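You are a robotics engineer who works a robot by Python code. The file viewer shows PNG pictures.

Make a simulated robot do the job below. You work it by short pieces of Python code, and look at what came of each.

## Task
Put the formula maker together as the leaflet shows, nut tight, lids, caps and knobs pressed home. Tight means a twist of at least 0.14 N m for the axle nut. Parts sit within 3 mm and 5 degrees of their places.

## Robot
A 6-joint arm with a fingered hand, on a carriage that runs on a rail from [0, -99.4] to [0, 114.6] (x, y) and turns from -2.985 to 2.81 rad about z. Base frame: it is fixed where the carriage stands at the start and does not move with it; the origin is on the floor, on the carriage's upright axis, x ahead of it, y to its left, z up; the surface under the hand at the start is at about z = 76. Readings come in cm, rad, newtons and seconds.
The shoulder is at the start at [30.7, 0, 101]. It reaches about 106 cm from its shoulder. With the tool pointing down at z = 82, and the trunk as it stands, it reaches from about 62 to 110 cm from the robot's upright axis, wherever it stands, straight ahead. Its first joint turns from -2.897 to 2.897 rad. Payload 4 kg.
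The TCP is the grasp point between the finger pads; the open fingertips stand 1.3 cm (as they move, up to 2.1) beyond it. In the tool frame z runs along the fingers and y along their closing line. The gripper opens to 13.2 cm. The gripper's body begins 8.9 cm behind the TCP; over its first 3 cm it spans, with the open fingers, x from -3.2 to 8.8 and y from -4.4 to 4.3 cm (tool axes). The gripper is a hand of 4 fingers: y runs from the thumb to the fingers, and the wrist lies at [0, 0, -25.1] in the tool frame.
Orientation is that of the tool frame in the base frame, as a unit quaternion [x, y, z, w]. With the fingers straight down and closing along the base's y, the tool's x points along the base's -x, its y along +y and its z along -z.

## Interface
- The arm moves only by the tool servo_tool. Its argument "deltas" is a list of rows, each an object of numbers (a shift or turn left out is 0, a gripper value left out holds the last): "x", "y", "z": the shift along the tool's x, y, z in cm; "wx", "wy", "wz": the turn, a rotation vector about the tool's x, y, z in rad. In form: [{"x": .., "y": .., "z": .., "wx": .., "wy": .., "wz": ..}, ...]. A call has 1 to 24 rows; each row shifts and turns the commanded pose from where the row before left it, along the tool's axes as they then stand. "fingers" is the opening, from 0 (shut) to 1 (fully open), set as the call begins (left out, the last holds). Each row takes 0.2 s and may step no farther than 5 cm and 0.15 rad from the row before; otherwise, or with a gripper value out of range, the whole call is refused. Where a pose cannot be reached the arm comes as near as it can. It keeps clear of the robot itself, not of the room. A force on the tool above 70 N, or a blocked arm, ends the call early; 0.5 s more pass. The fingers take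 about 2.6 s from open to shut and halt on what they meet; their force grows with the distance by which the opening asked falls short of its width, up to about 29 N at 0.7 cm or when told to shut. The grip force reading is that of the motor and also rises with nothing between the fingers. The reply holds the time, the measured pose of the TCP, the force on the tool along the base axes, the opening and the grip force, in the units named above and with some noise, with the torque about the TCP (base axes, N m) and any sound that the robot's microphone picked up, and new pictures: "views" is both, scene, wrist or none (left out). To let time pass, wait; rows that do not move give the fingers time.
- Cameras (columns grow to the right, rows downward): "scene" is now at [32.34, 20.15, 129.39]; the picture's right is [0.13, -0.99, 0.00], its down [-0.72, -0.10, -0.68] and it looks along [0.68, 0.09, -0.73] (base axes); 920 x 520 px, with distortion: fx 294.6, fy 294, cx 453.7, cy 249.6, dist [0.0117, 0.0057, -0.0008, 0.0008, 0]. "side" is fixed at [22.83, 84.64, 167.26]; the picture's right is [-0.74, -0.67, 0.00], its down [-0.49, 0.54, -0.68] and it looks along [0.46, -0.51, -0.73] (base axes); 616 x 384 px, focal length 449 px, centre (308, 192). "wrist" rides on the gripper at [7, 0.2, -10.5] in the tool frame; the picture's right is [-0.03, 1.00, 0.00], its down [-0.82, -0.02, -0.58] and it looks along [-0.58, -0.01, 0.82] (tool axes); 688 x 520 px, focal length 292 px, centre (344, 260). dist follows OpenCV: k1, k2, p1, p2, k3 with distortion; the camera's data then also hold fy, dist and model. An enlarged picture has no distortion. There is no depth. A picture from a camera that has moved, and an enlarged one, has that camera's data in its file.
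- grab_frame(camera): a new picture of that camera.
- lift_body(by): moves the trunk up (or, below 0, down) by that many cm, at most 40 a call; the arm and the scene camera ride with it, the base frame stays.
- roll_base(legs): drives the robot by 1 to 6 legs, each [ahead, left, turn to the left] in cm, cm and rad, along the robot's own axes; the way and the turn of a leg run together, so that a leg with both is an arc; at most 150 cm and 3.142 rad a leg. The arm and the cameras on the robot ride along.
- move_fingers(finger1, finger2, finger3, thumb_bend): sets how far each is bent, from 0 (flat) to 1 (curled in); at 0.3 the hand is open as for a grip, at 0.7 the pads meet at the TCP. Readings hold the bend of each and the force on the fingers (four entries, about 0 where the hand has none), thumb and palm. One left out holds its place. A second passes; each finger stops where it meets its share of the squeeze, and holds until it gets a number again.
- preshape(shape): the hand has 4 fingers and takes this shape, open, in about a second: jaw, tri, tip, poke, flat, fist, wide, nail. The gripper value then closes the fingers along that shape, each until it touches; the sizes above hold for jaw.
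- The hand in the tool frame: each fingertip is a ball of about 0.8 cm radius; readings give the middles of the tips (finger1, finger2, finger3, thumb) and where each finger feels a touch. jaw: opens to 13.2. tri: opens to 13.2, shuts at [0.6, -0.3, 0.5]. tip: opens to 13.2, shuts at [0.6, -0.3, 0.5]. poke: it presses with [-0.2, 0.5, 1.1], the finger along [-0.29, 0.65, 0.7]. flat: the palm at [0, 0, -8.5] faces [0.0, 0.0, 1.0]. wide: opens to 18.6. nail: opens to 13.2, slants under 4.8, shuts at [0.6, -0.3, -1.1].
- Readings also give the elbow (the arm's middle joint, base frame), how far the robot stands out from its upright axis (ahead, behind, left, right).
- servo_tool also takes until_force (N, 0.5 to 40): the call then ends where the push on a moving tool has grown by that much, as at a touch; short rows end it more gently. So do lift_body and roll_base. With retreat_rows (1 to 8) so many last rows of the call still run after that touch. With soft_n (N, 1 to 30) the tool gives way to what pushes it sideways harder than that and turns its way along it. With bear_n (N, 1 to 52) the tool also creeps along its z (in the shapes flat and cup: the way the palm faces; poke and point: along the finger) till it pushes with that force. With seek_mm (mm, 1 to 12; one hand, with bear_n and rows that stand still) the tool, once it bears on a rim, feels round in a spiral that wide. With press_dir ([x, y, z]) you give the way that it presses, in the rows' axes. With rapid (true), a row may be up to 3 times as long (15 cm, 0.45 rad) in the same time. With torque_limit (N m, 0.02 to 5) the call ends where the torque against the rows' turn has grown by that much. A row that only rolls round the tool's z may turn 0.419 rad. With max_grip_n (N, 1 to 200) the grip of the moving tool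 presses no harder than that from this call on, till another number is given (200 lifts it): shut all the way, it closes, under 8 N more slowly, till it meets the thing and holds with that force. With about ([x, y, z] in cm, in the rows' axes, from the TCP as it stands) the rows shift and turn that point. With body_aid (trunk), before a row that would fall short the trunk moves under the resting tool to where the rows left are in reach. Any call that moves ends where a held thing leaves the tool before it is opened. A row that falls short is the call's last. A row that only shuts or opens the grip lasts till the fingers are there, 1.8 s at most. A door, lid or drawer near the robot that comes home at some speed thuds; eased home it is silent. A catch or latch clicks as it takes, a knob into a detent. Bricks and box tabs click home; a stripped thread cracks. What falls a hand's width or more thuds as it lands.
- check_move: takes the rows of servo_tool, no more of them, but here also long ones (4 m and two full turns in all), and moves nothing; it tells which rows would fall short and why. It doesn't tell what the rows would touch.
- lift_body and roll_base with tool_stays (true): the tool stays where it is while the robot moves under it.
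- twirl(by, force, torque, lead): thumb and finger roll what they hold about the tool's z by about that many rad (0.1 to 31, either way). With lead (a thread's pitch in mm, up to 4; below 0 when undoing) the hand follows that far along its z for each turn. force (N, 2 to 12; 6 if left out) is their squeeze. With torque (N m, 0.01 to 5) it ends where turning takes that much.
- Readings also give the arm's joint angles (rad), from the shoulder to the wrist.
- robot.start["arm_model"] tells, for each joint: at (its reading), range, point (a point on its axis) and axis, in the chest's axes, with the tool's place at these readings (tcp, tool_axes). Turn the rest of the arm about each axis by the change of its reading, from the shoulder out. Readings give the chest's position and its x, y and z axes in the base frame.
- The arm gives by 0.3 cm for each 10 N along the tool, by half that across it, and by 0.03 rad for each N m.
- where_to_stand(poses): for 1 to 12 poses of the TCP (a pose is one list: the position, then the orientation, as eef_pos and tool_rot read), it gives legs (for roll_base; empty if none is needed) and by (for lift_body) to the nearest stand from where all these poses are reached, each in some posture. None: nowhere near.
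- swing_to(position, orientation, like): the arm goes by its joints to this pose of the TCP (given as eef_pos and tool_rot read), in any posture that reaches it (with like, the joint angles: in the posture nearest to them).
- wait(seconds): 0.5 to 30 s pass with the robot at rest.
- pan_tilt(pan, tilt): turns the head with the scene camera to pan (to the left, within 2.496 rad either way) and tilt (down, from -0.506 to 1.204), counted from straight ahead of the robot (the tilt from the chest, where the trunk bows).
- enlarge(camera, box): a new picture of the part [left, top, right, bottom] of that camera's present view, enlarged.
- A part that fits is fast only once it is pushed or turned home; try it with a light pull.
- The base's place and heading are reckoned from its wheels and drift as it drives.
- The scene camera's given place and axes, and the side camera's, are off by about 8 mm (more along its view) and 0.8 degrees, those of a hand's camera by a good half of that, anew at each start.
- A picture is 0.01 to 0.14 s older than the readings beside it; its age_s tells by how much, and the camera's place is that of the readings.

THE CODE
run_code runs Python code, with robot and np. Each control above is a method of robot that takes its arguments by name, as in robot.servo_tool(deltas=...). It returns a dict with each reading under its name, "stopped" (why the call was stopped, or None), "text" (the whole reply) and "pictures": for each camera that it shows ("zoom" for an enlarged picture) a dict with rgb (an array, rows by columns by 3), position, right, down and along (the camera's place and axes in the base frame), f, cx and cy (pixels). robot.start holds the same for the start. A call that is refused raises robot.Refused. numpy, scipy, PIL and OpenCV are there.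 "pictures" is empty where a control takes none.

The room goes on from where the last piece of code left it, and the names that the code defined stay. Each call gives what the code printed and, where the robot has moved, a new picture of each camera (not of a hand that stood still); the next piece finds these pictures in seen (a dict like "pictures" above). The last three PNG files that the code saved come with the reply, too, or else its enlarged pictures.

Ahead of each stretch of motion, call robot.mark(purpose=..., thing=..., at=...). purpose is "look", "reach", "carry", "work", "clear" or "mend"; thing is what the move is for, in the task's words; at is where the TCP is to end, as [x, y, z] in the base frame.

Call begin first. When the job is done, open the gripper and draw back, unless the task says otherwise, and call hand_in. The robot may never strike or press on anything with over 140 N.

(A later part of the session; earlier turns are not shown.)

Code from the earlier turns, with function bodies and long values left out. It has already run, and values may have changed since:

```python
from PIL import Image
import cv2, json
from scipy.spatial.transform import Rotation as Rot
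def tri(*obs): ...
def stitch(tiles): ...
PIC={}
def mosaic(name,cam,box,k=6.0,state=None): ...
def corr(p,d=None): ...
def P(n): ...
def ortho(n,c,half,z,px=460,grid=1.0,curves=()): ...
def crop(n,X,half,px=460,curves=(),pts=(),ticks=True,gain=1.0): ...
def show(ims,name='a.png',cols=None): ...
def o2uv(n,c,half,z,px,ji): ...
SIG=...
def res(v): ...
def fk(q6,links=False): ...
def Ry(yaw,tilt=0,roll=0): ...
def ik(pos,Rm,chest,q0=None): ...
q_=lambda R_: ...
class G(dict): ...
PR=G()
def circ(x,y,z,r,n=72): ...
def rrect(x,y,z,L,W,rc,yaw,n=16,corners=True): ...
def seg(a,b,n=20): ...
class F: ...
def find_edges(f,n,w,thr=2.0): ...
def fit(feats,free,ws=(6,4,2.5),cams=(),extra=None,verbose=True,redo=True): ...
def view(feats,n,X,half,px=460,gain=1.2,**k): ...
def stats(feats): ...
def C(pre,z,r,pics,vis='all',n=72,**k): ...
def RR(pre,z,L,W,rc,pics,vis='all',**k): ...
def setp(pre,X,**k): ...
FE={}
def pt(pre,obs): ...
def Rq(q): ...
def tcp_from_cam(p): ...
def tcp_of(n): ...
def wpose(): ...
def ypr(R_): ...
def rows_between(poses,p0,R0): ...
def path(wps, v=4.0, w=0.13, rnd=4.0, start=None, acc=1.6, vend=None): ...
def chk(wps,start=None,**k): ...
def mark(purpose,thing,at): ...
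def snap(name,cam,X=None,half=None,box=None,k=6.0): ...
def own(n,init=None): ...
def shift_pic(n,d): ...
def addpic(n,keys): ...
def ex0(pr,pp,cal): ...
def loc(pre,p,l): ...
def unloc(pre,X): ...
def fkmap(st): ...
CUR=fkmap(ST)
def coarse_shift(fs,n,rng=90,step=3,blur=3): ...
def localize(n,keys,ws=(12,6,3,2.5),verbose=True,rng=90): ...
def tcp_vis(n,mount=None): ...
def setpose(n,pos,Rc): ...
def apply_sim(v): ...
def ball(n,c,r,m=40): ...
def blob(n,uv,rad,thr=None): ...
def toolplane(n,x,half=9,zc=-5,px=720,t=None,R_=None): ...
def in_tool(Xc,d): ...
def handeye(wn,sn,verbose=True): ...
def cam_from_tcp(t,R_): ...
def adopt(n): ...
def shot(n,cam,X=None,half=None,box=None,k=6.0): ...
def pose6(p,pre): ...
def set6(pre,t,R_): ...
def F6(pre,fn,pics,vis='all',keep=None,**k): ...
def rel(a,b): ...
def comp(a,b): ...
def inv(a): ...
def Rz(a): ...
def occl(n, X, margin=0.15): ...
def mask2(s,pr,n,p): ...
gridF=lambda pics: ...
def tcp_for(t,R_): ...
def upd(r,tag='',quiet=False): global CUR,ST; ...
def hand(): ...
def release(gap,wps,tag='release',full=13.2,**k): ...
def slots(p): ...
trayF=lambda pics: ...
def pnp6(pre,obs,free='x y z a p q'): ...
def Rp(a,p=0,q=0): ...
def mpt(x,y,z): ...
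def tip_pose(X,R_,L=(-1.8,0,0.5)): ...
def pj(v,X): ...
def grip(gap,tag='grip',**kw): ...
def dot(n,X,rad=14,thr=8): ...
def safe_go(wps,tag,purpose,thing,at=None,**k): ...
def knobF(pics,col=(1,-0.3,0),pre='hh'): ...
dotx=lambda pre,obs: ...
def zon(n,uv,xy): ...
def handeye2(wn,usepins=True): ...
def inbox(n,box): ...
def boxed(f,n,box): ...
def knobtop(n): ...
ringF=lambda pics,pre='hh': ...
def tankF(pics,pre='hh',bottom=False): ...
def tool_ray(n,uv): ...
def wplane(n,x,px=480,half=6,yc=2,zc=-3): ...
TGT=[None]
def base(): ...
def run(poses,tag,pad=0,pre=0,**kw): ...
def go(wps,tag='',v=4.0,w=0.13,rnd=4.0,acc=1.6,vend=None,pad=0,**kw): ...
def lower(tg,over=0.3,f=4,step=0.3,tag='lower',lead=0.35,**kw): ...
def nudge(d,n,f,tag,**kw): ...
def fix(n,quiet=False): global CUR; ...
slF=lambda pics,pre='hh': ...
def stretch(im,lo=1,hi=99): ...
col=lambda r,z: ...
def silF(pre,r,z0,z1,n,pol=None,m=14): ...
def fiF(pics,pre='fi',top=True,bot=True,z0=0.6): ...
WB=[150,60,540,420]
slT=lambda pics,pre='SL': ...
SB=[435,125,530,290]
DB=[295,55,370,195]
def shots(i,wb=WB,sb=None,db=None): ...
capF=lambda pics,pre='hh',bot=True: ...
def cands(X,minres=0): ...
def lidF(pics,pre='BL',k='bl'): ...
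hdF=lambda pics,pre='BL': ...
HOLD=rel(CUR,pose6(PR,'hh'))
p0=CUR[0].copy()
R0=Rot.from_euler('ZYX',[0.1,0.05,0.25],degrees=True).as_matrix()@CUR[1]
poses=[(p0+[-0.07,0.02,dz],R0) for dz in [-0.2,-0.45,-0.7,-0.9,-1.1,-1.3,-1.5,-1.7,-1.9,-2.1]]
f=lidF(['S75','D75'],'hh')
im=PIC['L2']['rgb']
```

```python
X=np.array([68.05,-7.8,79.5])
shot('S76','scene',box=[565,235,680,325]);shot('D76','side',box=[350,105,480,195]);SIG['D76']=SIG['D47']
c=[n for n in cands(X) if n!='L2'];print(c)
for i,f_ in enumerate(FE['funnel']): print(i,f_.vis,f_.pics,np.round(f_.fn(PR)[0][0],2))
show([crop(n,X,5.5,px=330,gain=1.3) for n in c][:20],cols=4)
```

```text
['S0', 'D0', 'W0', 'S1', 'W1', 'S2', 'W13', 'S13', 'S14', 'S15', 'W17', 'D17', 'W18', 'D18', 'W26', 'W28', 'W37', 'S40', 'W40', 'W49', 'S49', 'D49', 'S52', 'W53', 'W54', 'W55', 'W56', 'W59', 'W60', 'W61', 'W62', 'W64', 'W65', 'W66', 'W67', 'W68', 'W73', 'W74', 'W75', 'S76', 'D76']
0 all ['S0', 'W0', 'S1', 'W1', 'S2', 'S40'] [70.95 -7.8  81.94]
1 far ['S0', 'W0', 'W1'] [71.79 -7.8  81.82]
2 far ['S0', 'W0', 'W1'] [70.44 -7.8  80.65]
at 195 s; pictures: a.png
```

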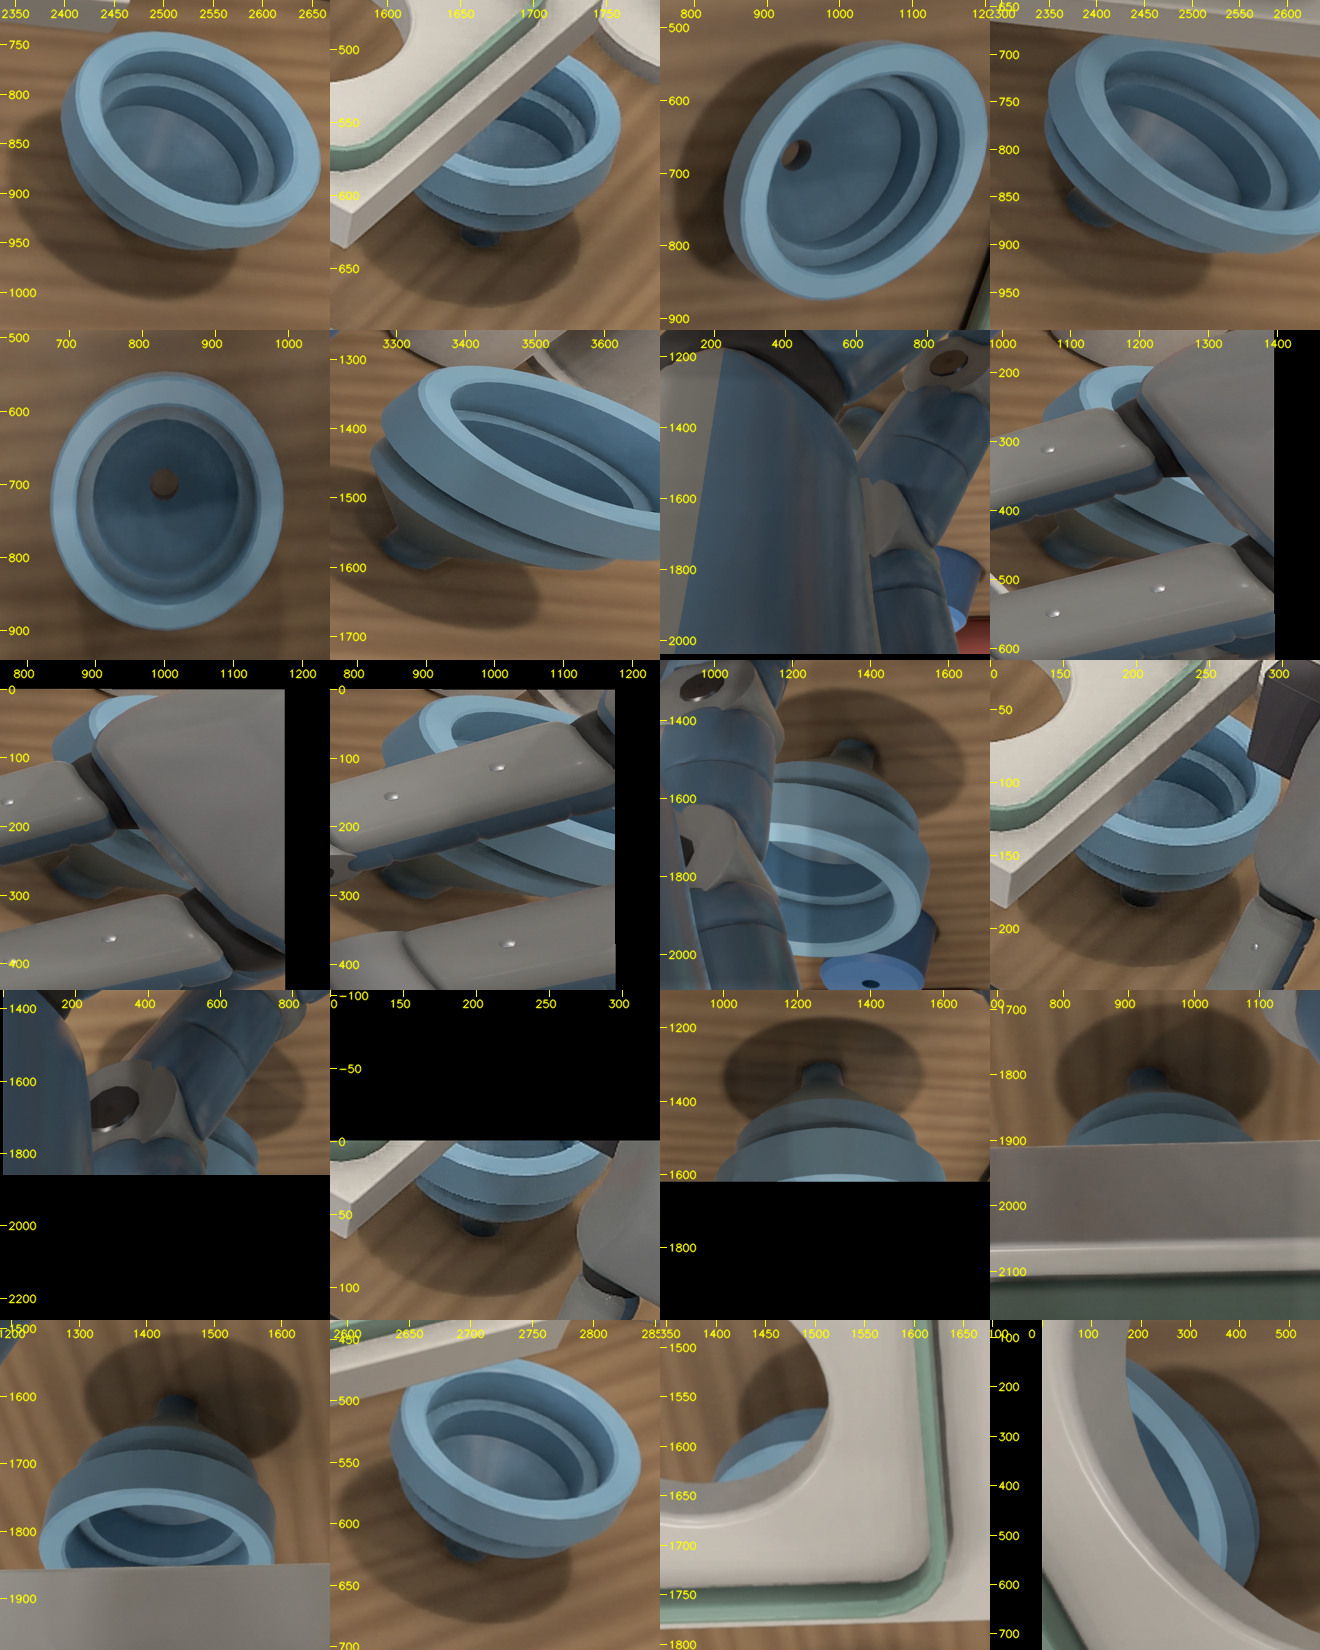

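```python
set6('FU',[PR['fux'],PR['fuy'],76.49],np.eye(3))
PR.update(fH=5.45,fB=3.95,fN=2.5,fNr=3.05,fSr=0.8)
def funF(pics,pre='FU',which=(0,1,2,3,4)):
    o=[F6(pre,lambda p:circ(0,0,p.fH,p.furi),pics,pol=(1,1,1)),F6(pre,lambda p:circ(0,0,p.fH-0.12,p.fuR),pics,'far'),
       F6(pre,lambda p:circ(0,0,p.fB,p.fuR),pics,'near'),F6(pre,lambda p:circ(0,0,p.fN,p.fNr),pics,'near',pol=(-0.3,-1,-1)),F6(pre,lambda p:circ(0,0,0,p.fSr,24),pics,'near')]
    return [o[i] for i in which]
pics=['S2','S40','S76','W37','W26','D76','W17']
f=funF(['S0','S2','S40','S76','W0','W1'],which=(0,))+funF(['S0','S76','W0','W1'],which=(1,))+funF(['S2','S40','S76','W37','W26','D76','S1'],which=(2,3))+funF(['S2','W37','W26','D76'],which=(4,))
fit(f,'FUx FUy fH fB fN fNr fSr furi fuR',ws=(8,5,3));stats(f)
show([view(f,n,X,5.5,px=330) for n in ['S2','S40','S76','W37','W26','D76','S1','W1']],cols=4)
for i,f_ in enumerate(FE['cseat']+FE['hole']): print(i,f_.vis,f_.pics,np.round(f_.fn(PR)[0][0],2))
```

```text
FUx=68.06(0.00) FUy=-7.80(0.00) fH=5.46(0.01) fB=4.17(0.01) fN=2.84(0.01) fNr=3.06(0.01) fSr=0.77(0.01) furi=2.89(0.00) fuR=3.73(0.01)
0 S0:72/0.2 S2:58/0.5 S40:72/0.2 S76:72/0.1 W0:72/0.3 W1:72/0.1 | 1 S0:36/1.2 S76:25/1.9 W0:37/0.9 W1:41/0.2 | 2 S2:33/0.3 S40:34/0.3 S76:34/0.4 W37:31/0.6 W26:27/1.2 D76:28/0.2 S1:33/0.6 | 3 S2:31/0.1 S40:32/0.1 S76:32/0.1 W37:28/0.7 W26:20/0.8 D76:29/0.1 S1:32/0.3 | 4 S2:12/1.1 W37:8/0.4 W26:10/1.4 D76:11/0.3 | 
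0 far ['S0', 'D0'] [72.95  3.51 95.4 ]
1 near ['S0', 'D0'] [73.26  3.44 95.4 ]
2 near ['S0', 'D0'] [72.95  3.51 96.05]
3 far ['S0', 'D0'] [73.26  3.44 96.  ]
4 near ['S0', 'D0', 'S1', 'W1', 'S40', 'W40', 'W49'] [70.86  6.97 95.27]
5 far ['S0', 'D0', 'S1', 'W1', 'S40', 'W40', 'W49'] [70.86  6.97 95.27]
at 195 s; pictures: a.png
```

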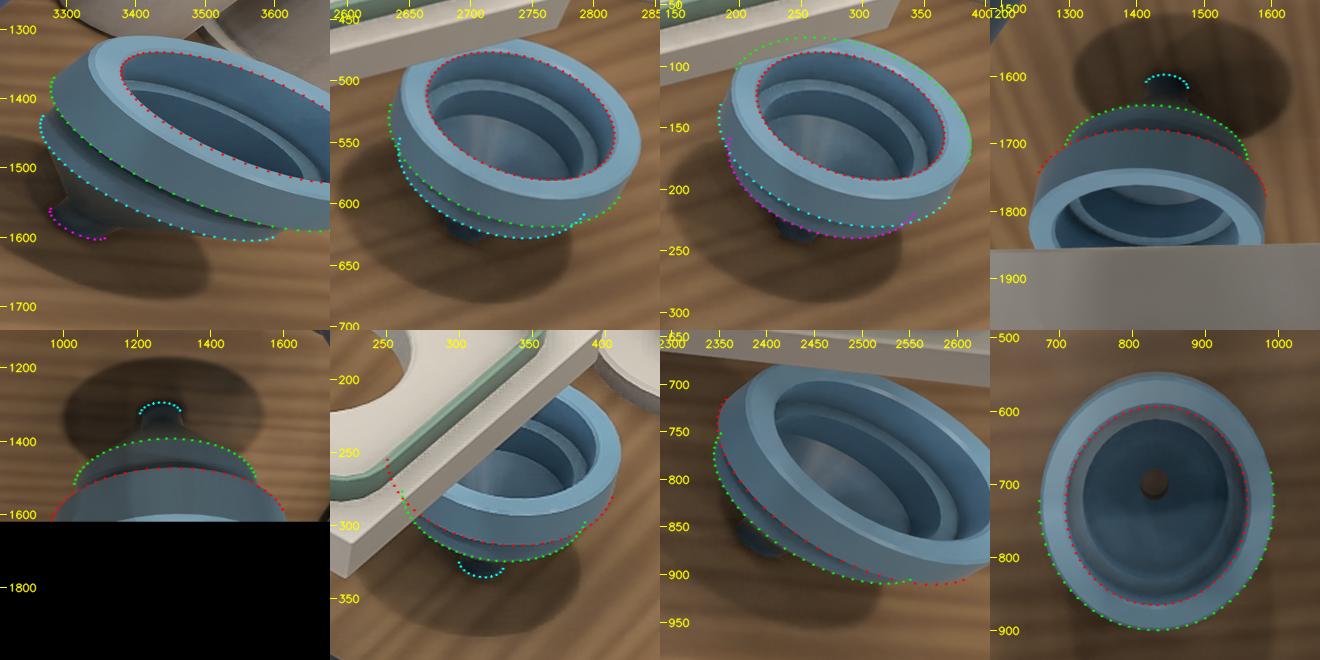

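```python
R35=Ry(35);p0=CUR[0].copy();fu=np.array([PR['FUx'],PR['FUy']])
wps=[([p0[0],p0[1],107.5],Ry(-85)),([68.5,-11,105],Ry(15)),([68.1,-10.2,94],R35),([fu[0],fu[1],86.0],R35)]
r=safe_go(wps,'to funnel','reach','blue funnel',at=[fu[0],fu[1],81.95],rnd=[3,7,4],w=0.145,fingers=7.9/13.2)
if r:
    shots(77,[120,60,570,420],[540,200,660,300],[350,85,450,175])
    f=funF(['W77'],which=(0,1,2))
    show([view(f,'W77',[fu[0],fu[1],81],7,px=440),view(funF(['S77']),'S77',[fu[0],fu[1],82],8,px=440),view(funF(['D77']),'D77',[fu[0],fu[1],82],8,px=440)])
```

```text
rows 21 margin 0.10
[to funnel] t=199.9 tcp=[67.78 -7.9  85.83] ypr=[34.6  0.1  0.4] rd=[ 0.55  0.04 -0.36] F=[-0.7, -0.4, 0.3] T=[-0.02, -0.01, 0.02] gap=7.89 grip=0.1 stop=None 
   err [-0.27 -0.1  -0.17]
at 200 s; pictures: scene, wrist, side, a.png
```

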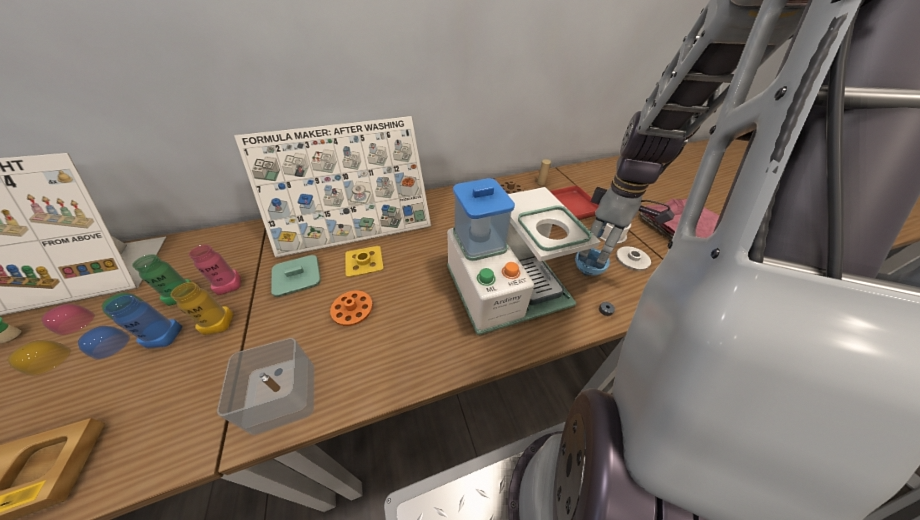

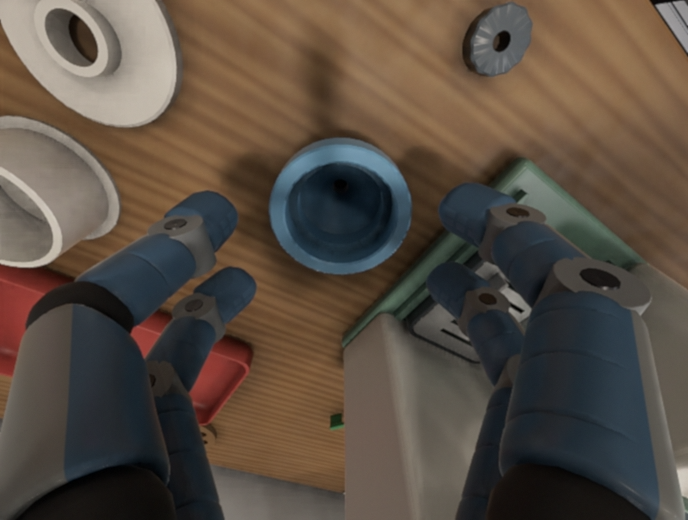

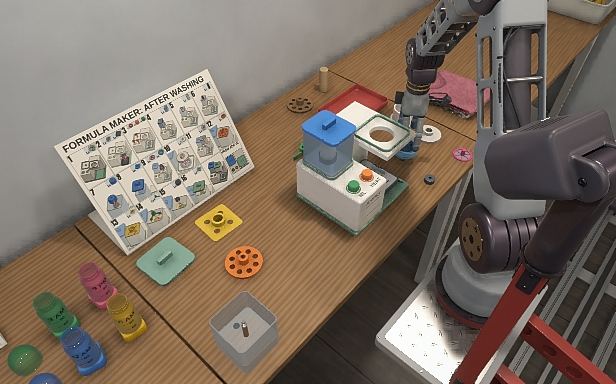

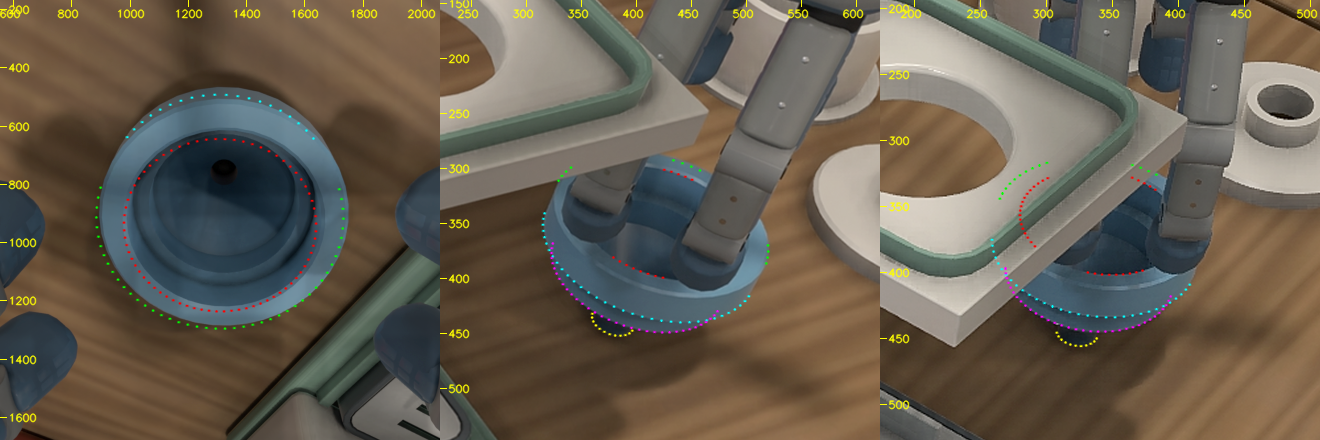

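```python
FE['FU']=funF([],which=(0,1,2))
fw=localize('W77',['FU'],ws=(12,6,3),rng=50);fix('W77')
t=np.array([fu[0],fu[1],81.92])
r=go([(t+[0,0,1.8],R35),(t,R35)],'down',v=1.6,acc=0.8,vend=0.4,rnd=1)
shots(78,[120,60,570,420])
fw=localize('W78',['FU'],ws=(12,6,3),rng=30);fix('W78');hand()
print('funnel in tool',np.round(rel(CUR,pose6(PR,'FU'))[0],2))
show([view(fw,'W78',[fu[0],fu[1],81.5],7,px=660)])
```

```text
coarse 1.6338207569034842 13 -14

W77 [-0.113  0.165  0.124 -0.    -0.    -0.   ] [0.024 0.024 0.012 0.002 0.002 0.002]
0 W77:61/0.7 | 1 W77:27/1.4 | 2 W77:20/0.8 | 
fix W77 tcp [68.02 -7.89 85.82] [34.6  0.1  0.4] cor [-0.1   0.02  0.38] [ 0.  -1.4  0.6]
[down] t=201.3 tcp=[67.93 -7.81 81.8 ] ypr=[34.6  0.1  0.4] rd=[ 0.21 -0.06 -0.4 ] F=[0.1, 0.5, -0.7] T=[-0.03, 0.01, 0.02] gap=7.89 grip=0.0 stop=None 
   err [-0.12 -0.01 -0.12]
coarse 1.9178694074548264 3 6

W78 [-0.014 -0.045  0.008  0.    -0.    -0.   ] [0.019 0.019 0.008 0.001 0.001 0.002]
0 W78:60/0.6 | 1 W78:19/1.5 | 2 W78:21/0.8 | 
fix W78 tcp [67.91 -7.84 81.76] [34.6  0.1  0.4] cor [-0.12 -0.02  0.34] [-0.3 -1.5  0.6]
   tips [[1.81, 4.73, 0.48], [-1.82, 4.64, 0.53], [-1.75, -4.72, 0.37], [1.82, -4.77, 0.63]] bend [0.46, 0.46, 0.46, 0.47] ff [0.1, 0.0, 0.1, 0.1, 0.0, 0.0] 
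funnel in tool [-0.14 -0.08  5.27]
at 201 s; pictures: scene, wrist, side, a.png
```

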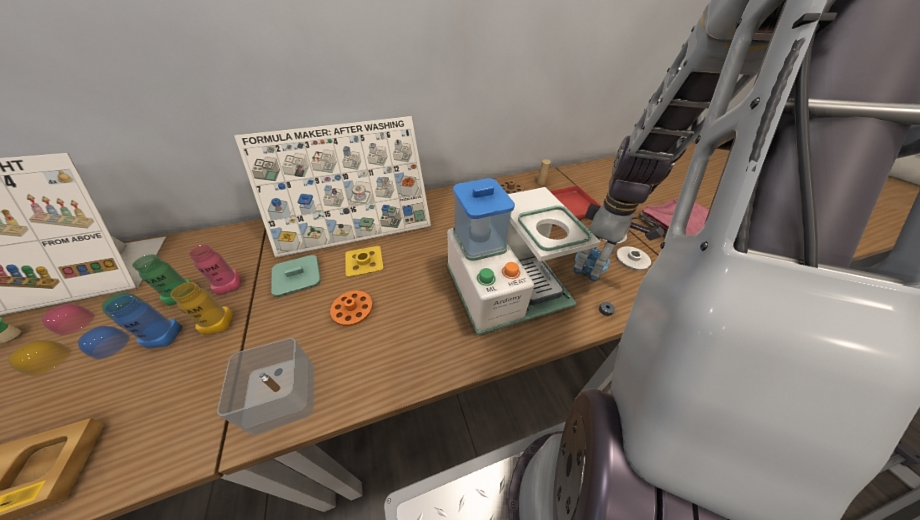

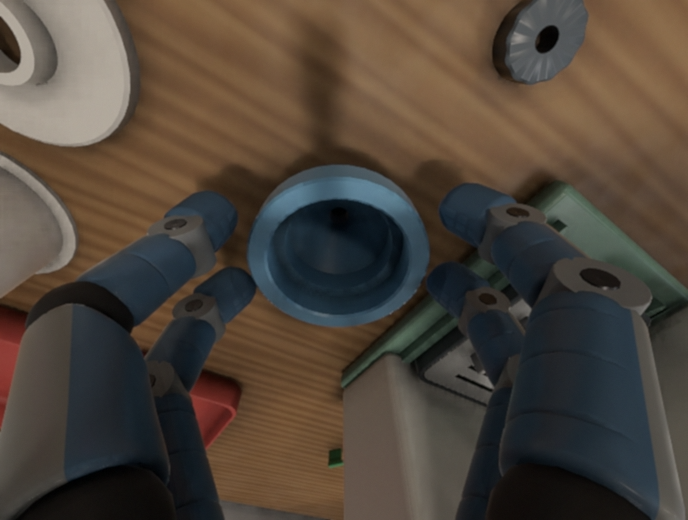

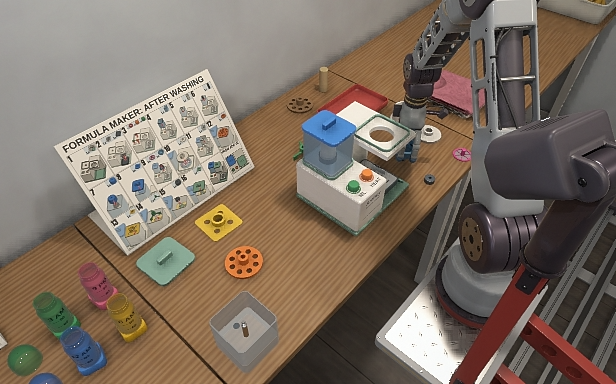

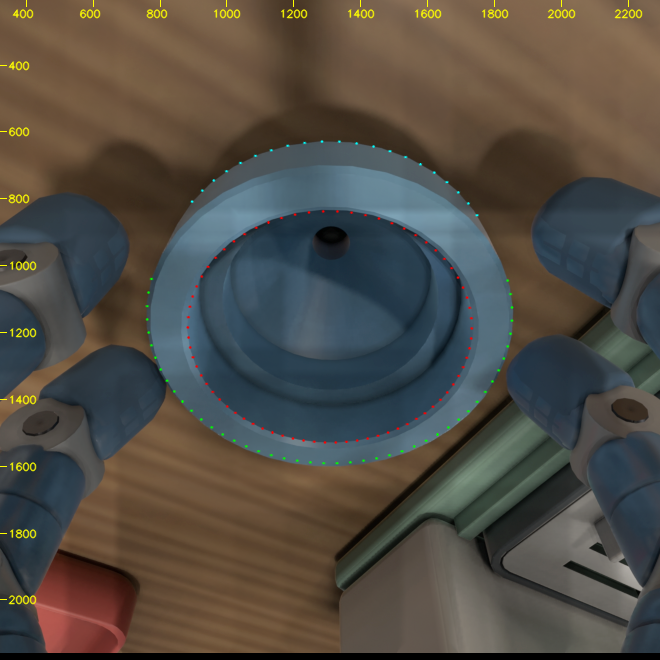

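```python
TGT[0]=None
r=upd(robot.servo_tool(deltas=[{'x':-0.14,'y':-0.07,'z':-0.16},{'x':0.0}],fingers=6.9/13.2),'centre')
r=upd(robot.servo_tool(deltas=[{'x':0.0}],fingers=5.8/13.2,max_grip_n=11),'grip');hand()
shots(79,[120,60,570,420],[540,200,660,300],[350,85,450,175])
set6('hh',*pose6(PR,'FU'))
f=funF(['W79'],'hh',which=(0,1,2));fit(f,'hhx hhy',ws=(12,6,3));stats(f)
HOLD=rel(CUR,pose6(PR,'hh'));print(np.round(HOLD[0],2))
show([view(f,'W79',[fu[0],fu[1],81.5],6,px=600),view(funF(['S79'],'hh'),'S79',[fu[0],fu[1],81],6,px=600)])
```

```text
[centre] t=202.2 tcp=[68.07 -7.71 81.81] ypr=[34.7  0.1  0.4] rd=[ 0.14 -0.11 -0.29] F=[0.4, -0.4, 0.5] T=[0.02, 0.02, -0.04] gap=6.74 grip=0.1 stop=None 
[grip] t=203.4 tcp=[68.07 -7.71 81.81] ypr=[34.7  0.1  0.4] rd=[ 0.13 -0.11 -0.3 ] F=[-0.7, -0.6, 0.4] T=[0.0, -0.02, -0.03] gap=5.84 grip=4.2 stop=None mean force: [-0.16, 0.13, 0.1]
   tips [[1.85, 3.7, 0.53], [-1.83, 3.74, 0.46], [-1.75, -3.88, 0.44], [1.82, -3.69, 0.46]] bend [0.53, 0.52, 0.52, 0.52] ff [6.2, 6.5, 6.4, 0.0, 5.8, 0.0] [[1.52, 3.23, 0.47], [-1.43, 3.08, 0.53], [-1.59, -3.25, 0.51], [1.55, -3.16, 0.55]]
hhx=68.04(0.00) hhy=-7.75(0.00)
0 W79:67/0.7 | 1 W79:13/2.4 | 2 W79:12/3.0 | 
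[ 0.03 -0.05  5.32]
at 203 s; pictures: scene, wrist, side, a.png
```

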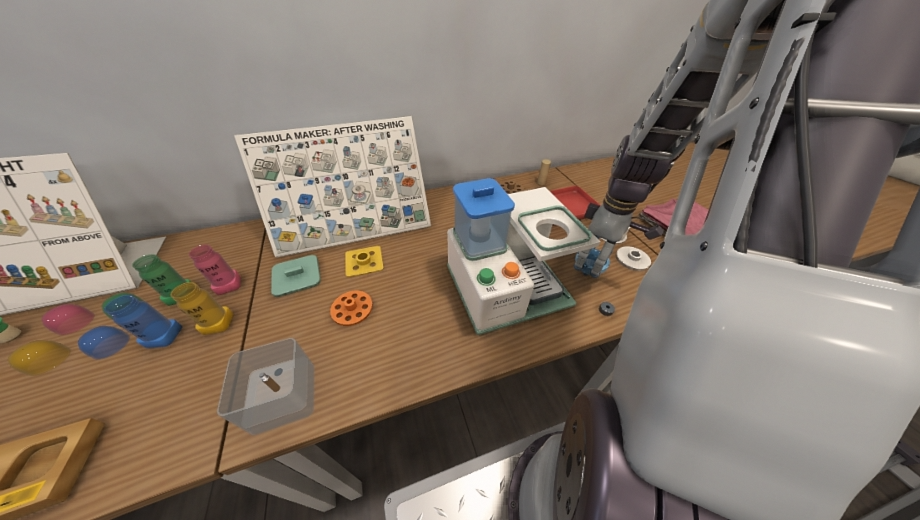

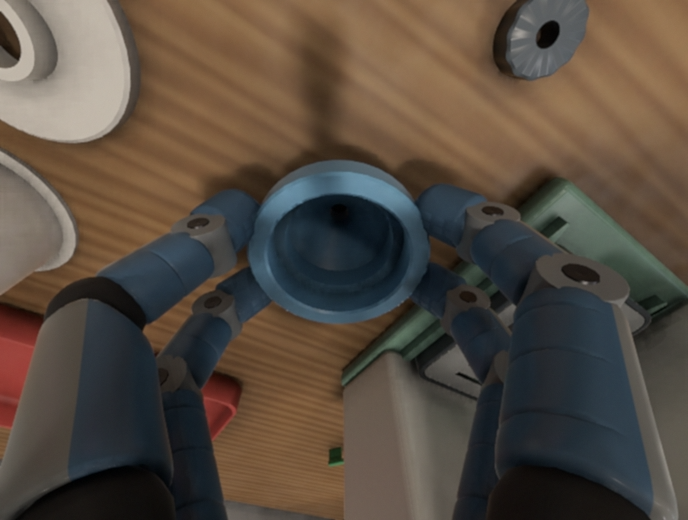

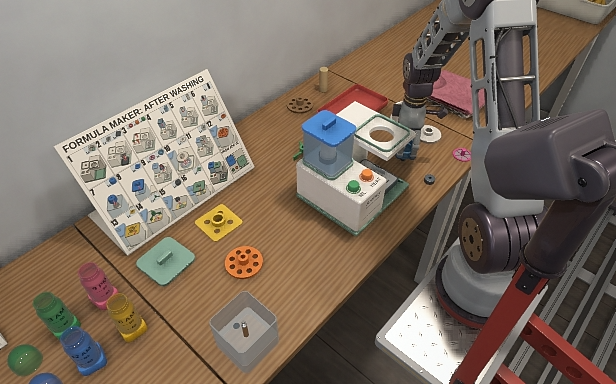

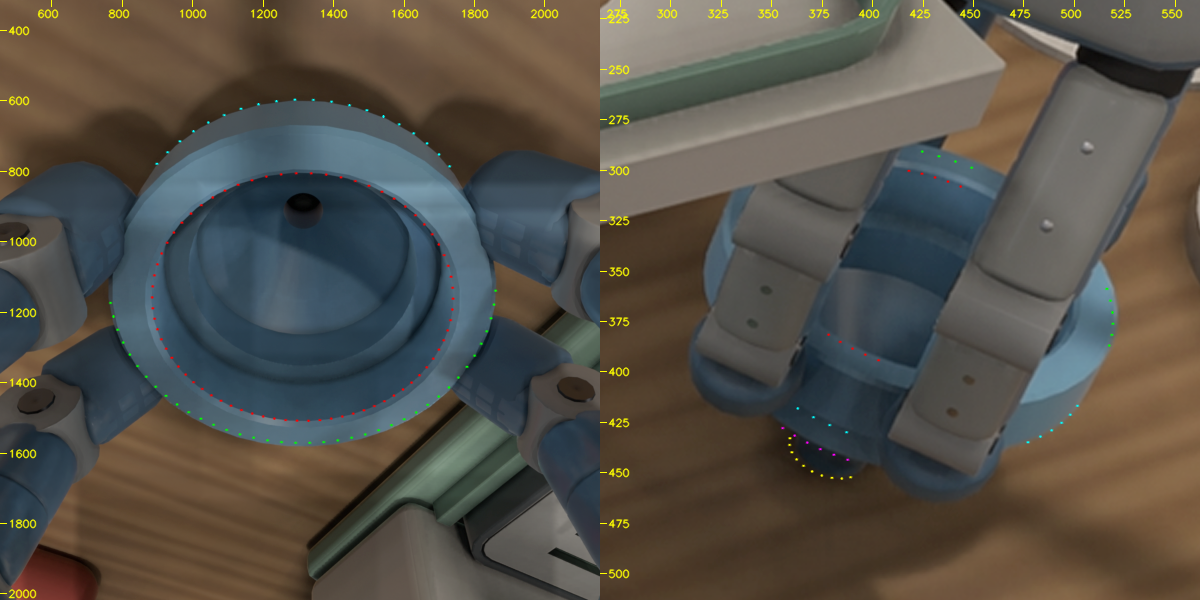

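```python
shot('S79b','scene',box=[505,190,610,265]);shot('D79b','side',box=[345,105,425,165]);SIG['D79b']=SIG['D47']
csp=['S0','D0','S1','W1','S40','W40','S79b','D79b']
csF=lambda pics:[RR('cs','csb','csLi','csWi',lambda p:p.csrc-0.35,pics,'far',pol=(-1,-0.7,-1)),RR('cs','csb','csL','csW','csrc',pics,'near',pol=(1,0.7,1)),
     RR('cs','csz','csLi','csWi',lambda p:p.csrc-0.35,pics,'near',pol=(-1,-0.7,-1)),RR('cs',lambda p:p.csz-0.04,'csL','csW','csrc',pics,'far',pol=(1,0.7,1))]
f=csF(csp);fh=addpic('S79b',['hole'])+addpic('D79b',['hole'])
fit(f,'csx csy csa csz csb csL csW csLi csWi csrc',ws=(6,4,2.5));stats(f)
fit(FE['hole'],'hox hoy hoz hor',ws=(4,2.5));stats(FE['hole'])
FE['cseat']=csF([])
show([view(f+FE['hole'],n,[67.8,7,95.5],7.5,px=440) for n in ['S79b','D79b','W1']])
tg=tcp_for([PR['hox'],PR['hoy'],93.4],Rz(0));print(tg[0],ypr(tg[1]))
```

```text
csx=67.80(0.00) csy=6.98(0.00) csa=0.00(0.07) csz=96.17(0.01) csb=95.38(0.01) csL=10.85(0.01) csW=11.01(0.02) csLi=10.27(0.02) csWi=10.29(0.01) csrc=1.74(0.03)
0 S0:38/1.2 D0:39/0.4 S1:38/0.7 W1:20/1.0 S40:39/0.4 W40:39/0.3 S79b:39/0.4 D79b:39/0.4 | 1 S0:38/0.4 D0:32/0.1 S1:39/1.0 W1:25/0.6 S40:39/0.3 W40:38/1.1 S79b:39/0.4 D79b:33/0.2 | 2 S0:35/2.4 D0:37/0.7 S1:32/0.8 W1:24/0.4 S40:37/1.2 W40:19/0.4 S79b:36/1.2 D79b:38/0.6 | 3 S0:40/1.3 D0:33/0.7 S1:35/1.8 W1:35/0.3 S40:39/1.0 W40:39/1.2 S79b:40/1.2 D79b:26/0.7 | 
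hox=67.74(0.00) hoy=6.98(0.00) hoz=95.27(0.00) hor=3.13(0.00)
0 S0:33/0.5 D0:33/0.5 S1:33/1.4 W1:29/0.2 S40:33/0.7 W40:31/0.2 W49:24/0.4 S79b:33/0.8 D79b:33/0.5 | 1 S0:37/0.5 D0:35/0.2 S1:36/0.8 W1:35/0.3 S40:36/0.2 W40:35/0.3 W49:30/0.6 S79b:36/0.2 D79b:35/0.1 | 
[67.764  7.011 98.72 ] [34.667  0.074  0.407]
at 203 s; pictures: a.png
```

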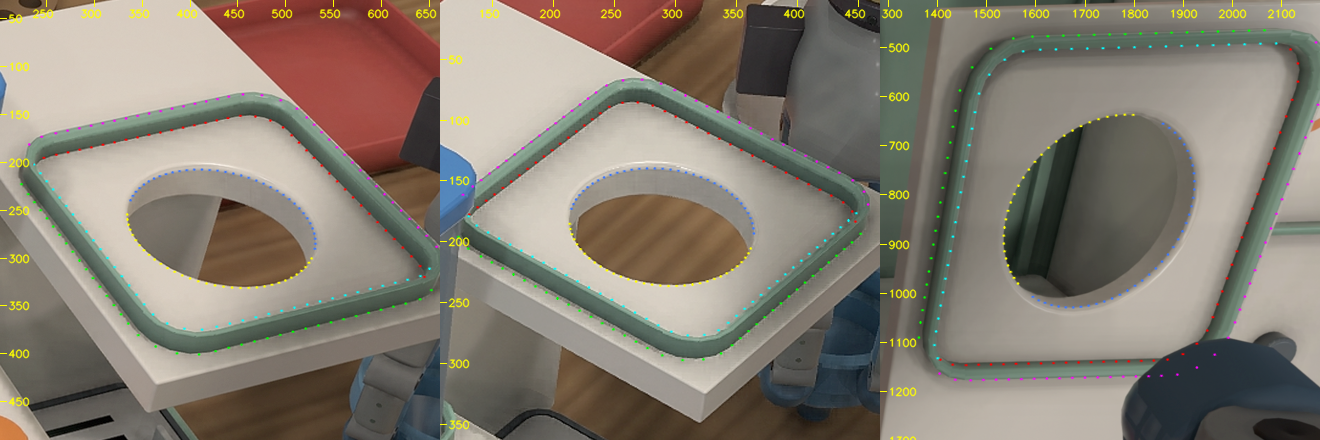

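```python
p0=CUR[0].copy()
wps=[([p0[0],p0[1]-0.3,84.5],R35),([68.0,-10.3,92],R35),([67.9,-9.5,104.5],R35),([tg[0][0],tg[0][1],104.5],tg[1]),tg]
r=safe_go(wps,'carry','carry','blue funnel',at=[67.75,7.0,96.6],rnd=[2,4,4,3])
if r:
    hand();SB2=[505,170,610,275];DB2=[345,85,425,165]
    shots(80,[120,60,570,420],SB2,DB2)
    set6('hh',*comp(CUR,HOLD));print(np.round(pose6(PR,'hh')[0],2))
    f=funF(['W80','S80','D80'],'hh',which=(0,1,2,3));fs=csF(['W80'])
    show([view(f+fs,n,[67.75,7,97],7,px=440) for n in ['W80','S80','D80']])
```

```text
rows 14 margin 0.09
[carry] t=206.7 tcp=[67.61  7.11 98.73] ypr=[35.1  0.3  0.2] rd=[ 0.21 -0.11 -0.27] F=[0.3, -0.2, -0.4] T=[-0.02, 0.0, -0.01] gap=5.89 grip=5.4 stop=None 
   err [-0.15  0.1   0.01]
   tips [[1.85, 3.7, 0.53], [-1.83, 3.74, 0.46], [-1.75, -3.88, 0.44], [1.82, -3.69, 0.46]] bend [0.53, 0.52, 0.52, 0.52] ff [4.7, 4.7, 4.9, 0.0, 4.2, 0.0] [[1.58, 3.26, 0.49], [-1.49, 3.18, 0.55], [-1.6, -3.26, 0.56], [1.64, -3.2, 0.47]]
[67.58  7.05 93.41]
at 207 s; pictures: scene, wrist, side, a.png
```

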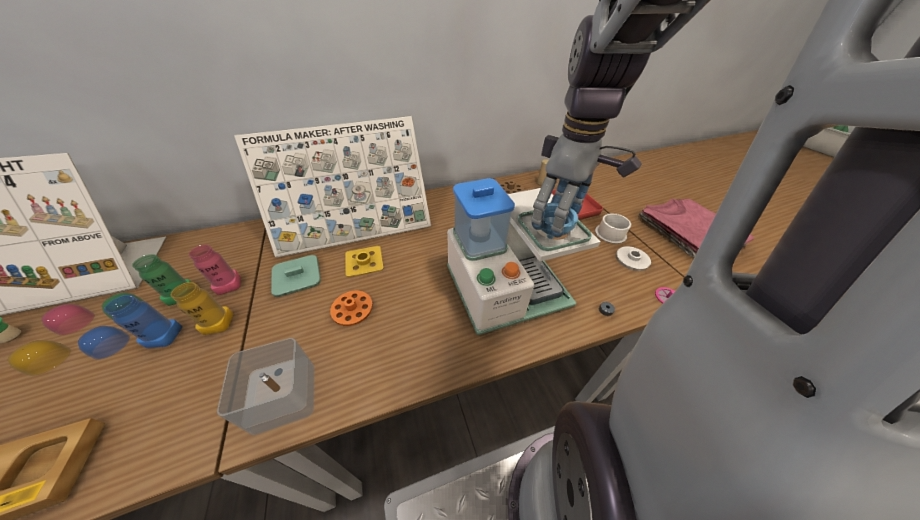

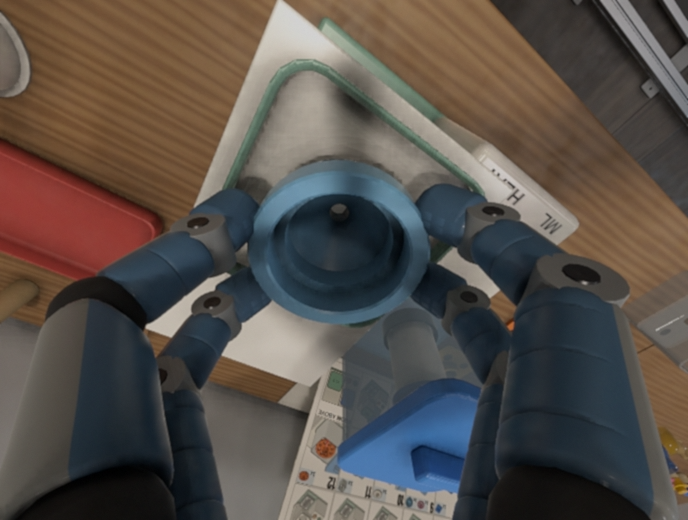

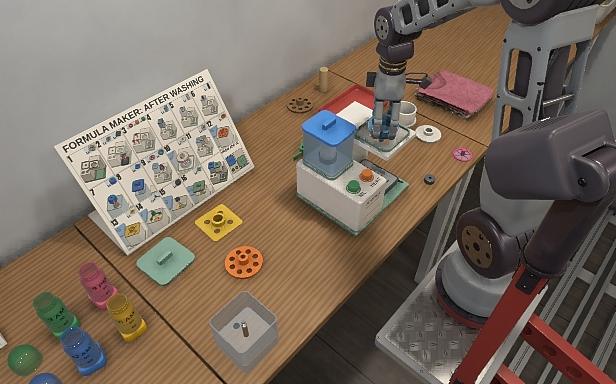

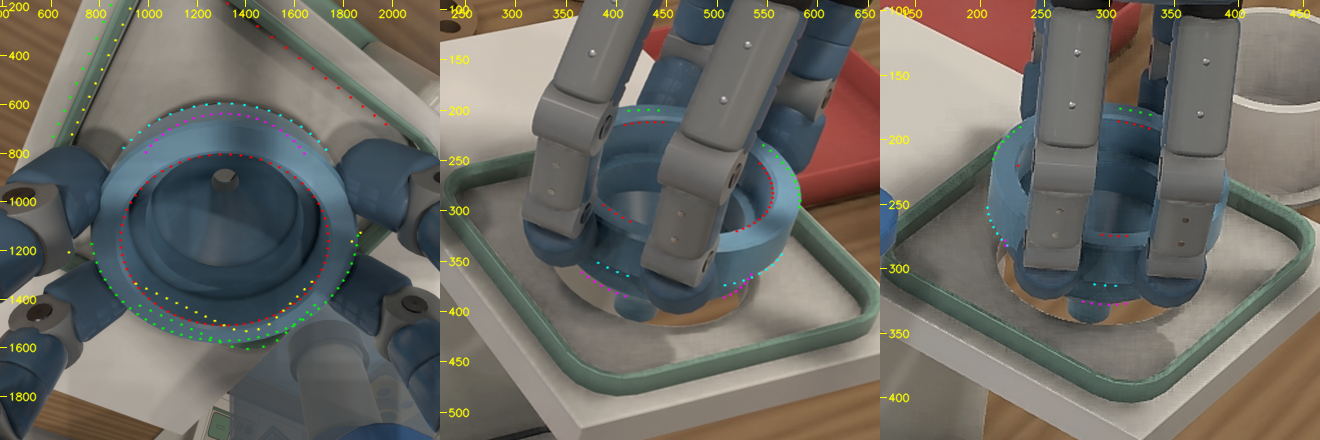

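```python
fs=csF(['W80'])
for g in fs: g.keep=lambda X:(X[:,0]<68.5)&(X[:,1]<7.5)
fit(fs,[],ws=(14,6,3),cams=('W80',));stats(fs);fix('W80')
set6('hh',*comp(CUR,HOLD));print(np.round(pose6(PR,'hh')[0],2))
f=funF(['S80','D80'],'hh',which=(0,1,2,3))+funF(['W80'],'hh',which=(0,1,2))
fit(f,'hhx hhy hhz hhp hhq',ws=(6,4,2.5));stats(f)
show([view(f+fs,n,[67.75,7,97],7,px=440) for n in ['W80','S80','D80']])
```

```text
W80 [ 0.025 -0.006  0.001  0.     0.    -0.   ] [0.033 0.089 0.12  0.002 0.001 0.001]
0 W80:0/0.0 | 1 W80:0/0.0 | 2 W80:9/0.2 | 3 W80:10/0.8 | 
fix W80 tcp [67.59  7.13 98.72] [35.2  0.3  0.2] cor [-0.14  0.01  0.34] [-0.3 -1.4  1.1]
[67.56  7.07 93.4 ]
hhx=67.55(0.01) hhy=7.06(0.01) hhz=93.44(0.01) hhp=-0.06(0.13) hhq=-0.10(0.14)
0 S80:28/1.4 D80:8/1.4 | 1 S80:10/1.4 D80:7/2.1 | 2 S80:12/2.1 D80:9/0.3 | 3 S80:6/1.9 D80:3/1.0 | 4 W80:65/0.4 | 5 W80:16/0.9 | 6 W80:10/0.8 |
at 207 s; pictures: a.png
```

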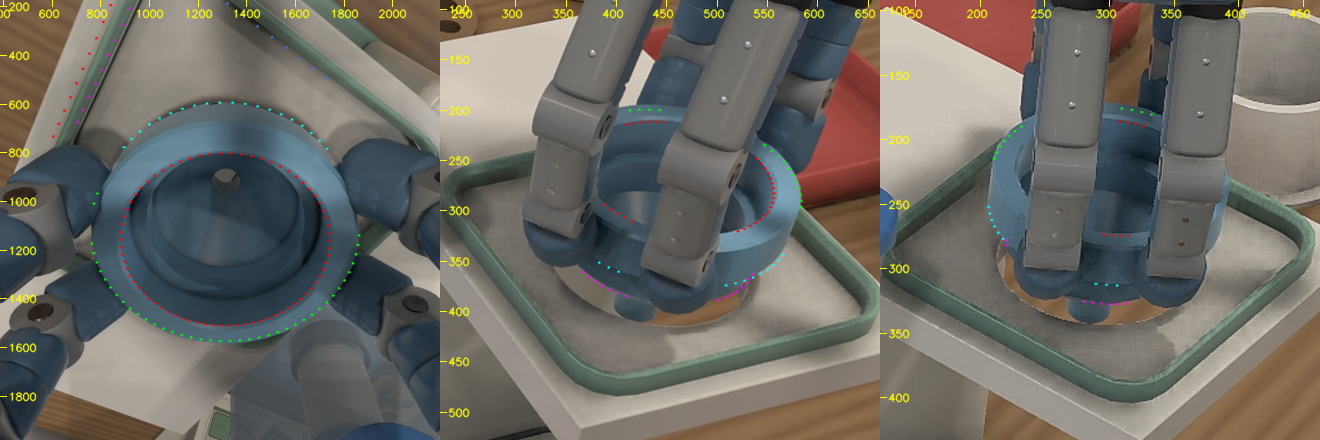

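```python
f=funF(['S80','D80'],'hh',which=(0,1,2,3))
fit(f,'hhx hhy hhz',ws=(6,4,2.5));stats(f)
shot('W80b','wrist',box=[200,30,520,230]);fs=csF(['W80b'])
for g in fs: g.keep=lambda X:(X[:,0]<68.5)&(X[:,1]<9)
fit(fs,[],ws=(25,14,6,3),cams=('W80b',));stats(fs);fix('W80b')
print(np.round(comp(CUR,HOLD)[0],2))
show([view(fs,'W80b',[64.5,4,95.8],6,px=660),view(f,'S80',[67.75,7,97],5,px=660)])
```

```text
hhx=67.65(0.08) hhy=7.00(0.09) hhz=93.43(0.09)
0 S80:27/0.3 D80:12/0.2 | 1 S80:10/1.0 D80:11/0.8 | 2 S80:12/0.3 D80:10/0.2 | 3 S80:5/0.4 D80:4/1.5 | 

W80b [-0.059 -0.017 -0.051  0.    -0.    -0.   ] [0.027 0.067 0.089 0.002 0.001 0.001]
0 W80b:10/0.3 | 1 W80b:0/0.0 | 2 W80b:10/0.2 | 3 W80b:10/0.1 | 
fix W80b tcp [67.59  7.06 98.75] [35.2  0.3  0.2] cor [-0.14 -0.07  0.37] [-0.3 -1.4  1.1]
[67.56  7.   93.43]
at 207 s; pictures: a.png
```

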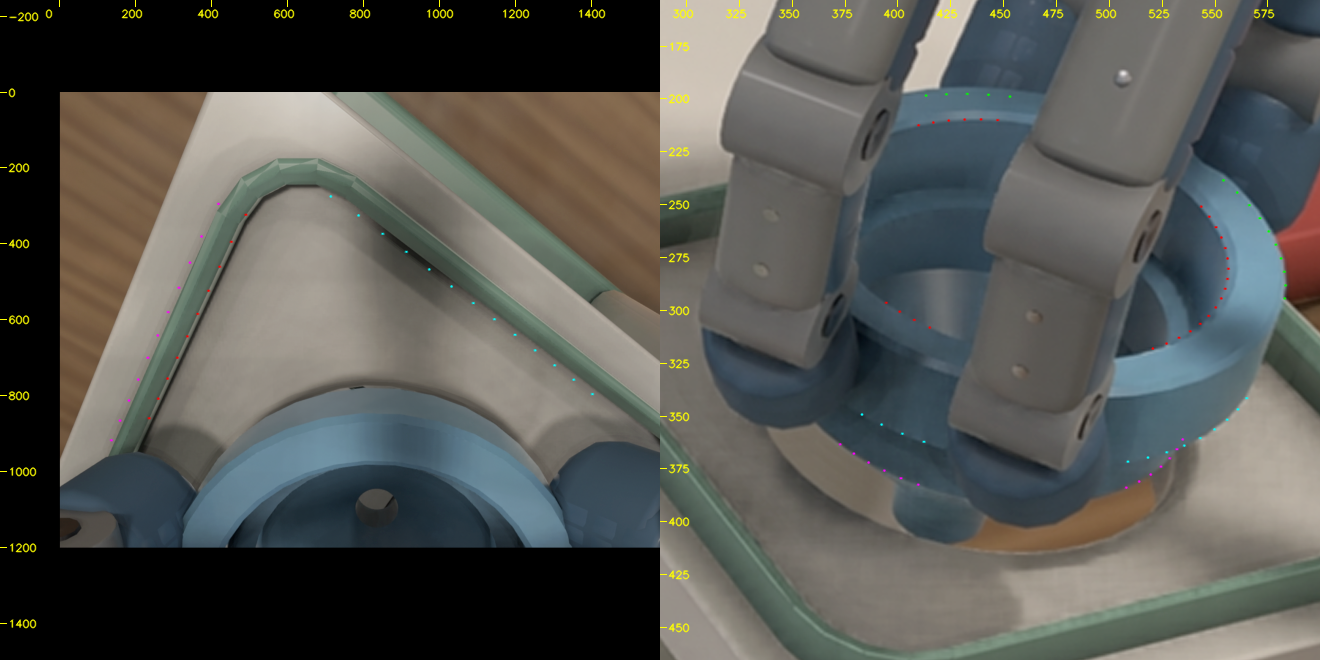

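```python
TGT[0]=None;p0,R0=CUR[0].copy(),CUR[1]
poses=[(p0+[0.11,-0.02,dz],R0) for dz in [-0.2,-0.5,-0.75,-1.0,-1.3,-1.6,-1.85,-2.05]]
r=run(poses,'in',until_force=3);hand()
shots(81,[120,60,570,420],SB2,DB2)
PR['hhz']-=p0[2]-CUR[0][2];PR['hhx']+=0.1
f=funF(['S81','D81'],'hh',which=(0,1,2));fit(f,'hhx hhy hhz',ws=(6,4,2.5));stats(f)
show([view(f,n,[67.75,7,96],7,px=440) for n in ['W81','S81','D81']])
```

```text
[in] t=209.1 tcp=[67.77  6.99 96.77] ypr=[35.1  0.3  0.1] rd=[ 0.36  0.07 -0.35] F=[-0.3, -0.1, -0.2] T=[-0.02, 0.02, -0.03] gap=5.95 grip=5.3 stop=stopped in row 8: the force on the tool changed by as much as was asked; the commanded pose now lies on the row's line, as far along as the tool got 
   tips [[1.85, 3.7, 0.53], [-1.76, 3.78, 0.48], [-1.75, -3.88, 0.44], [1.92, -3.81, 0.55]] bend [0.52, 0.52, 0.52, 0.52] ff [3.9, 3.9, 4.7, 0.0, 3.6, 0.0] [[1.6, 3.2, 0.49], [-1.53, 3.33, 0.59], [-1.62, -3.23, 0.57], [1.51, -3.23, 0.49]]
hhx=67.79(0.08) hhy=7.06(0.09) hhz=91.56(0.09)
0 S81:24/0.1 D81:17/0.2 | 1 S81:14/1.8 D81:12/1.0 | 2 S81:12/0.4 D81:11/0.2 |
at 209 s; pictures: scene, wrist, side, a.png
```

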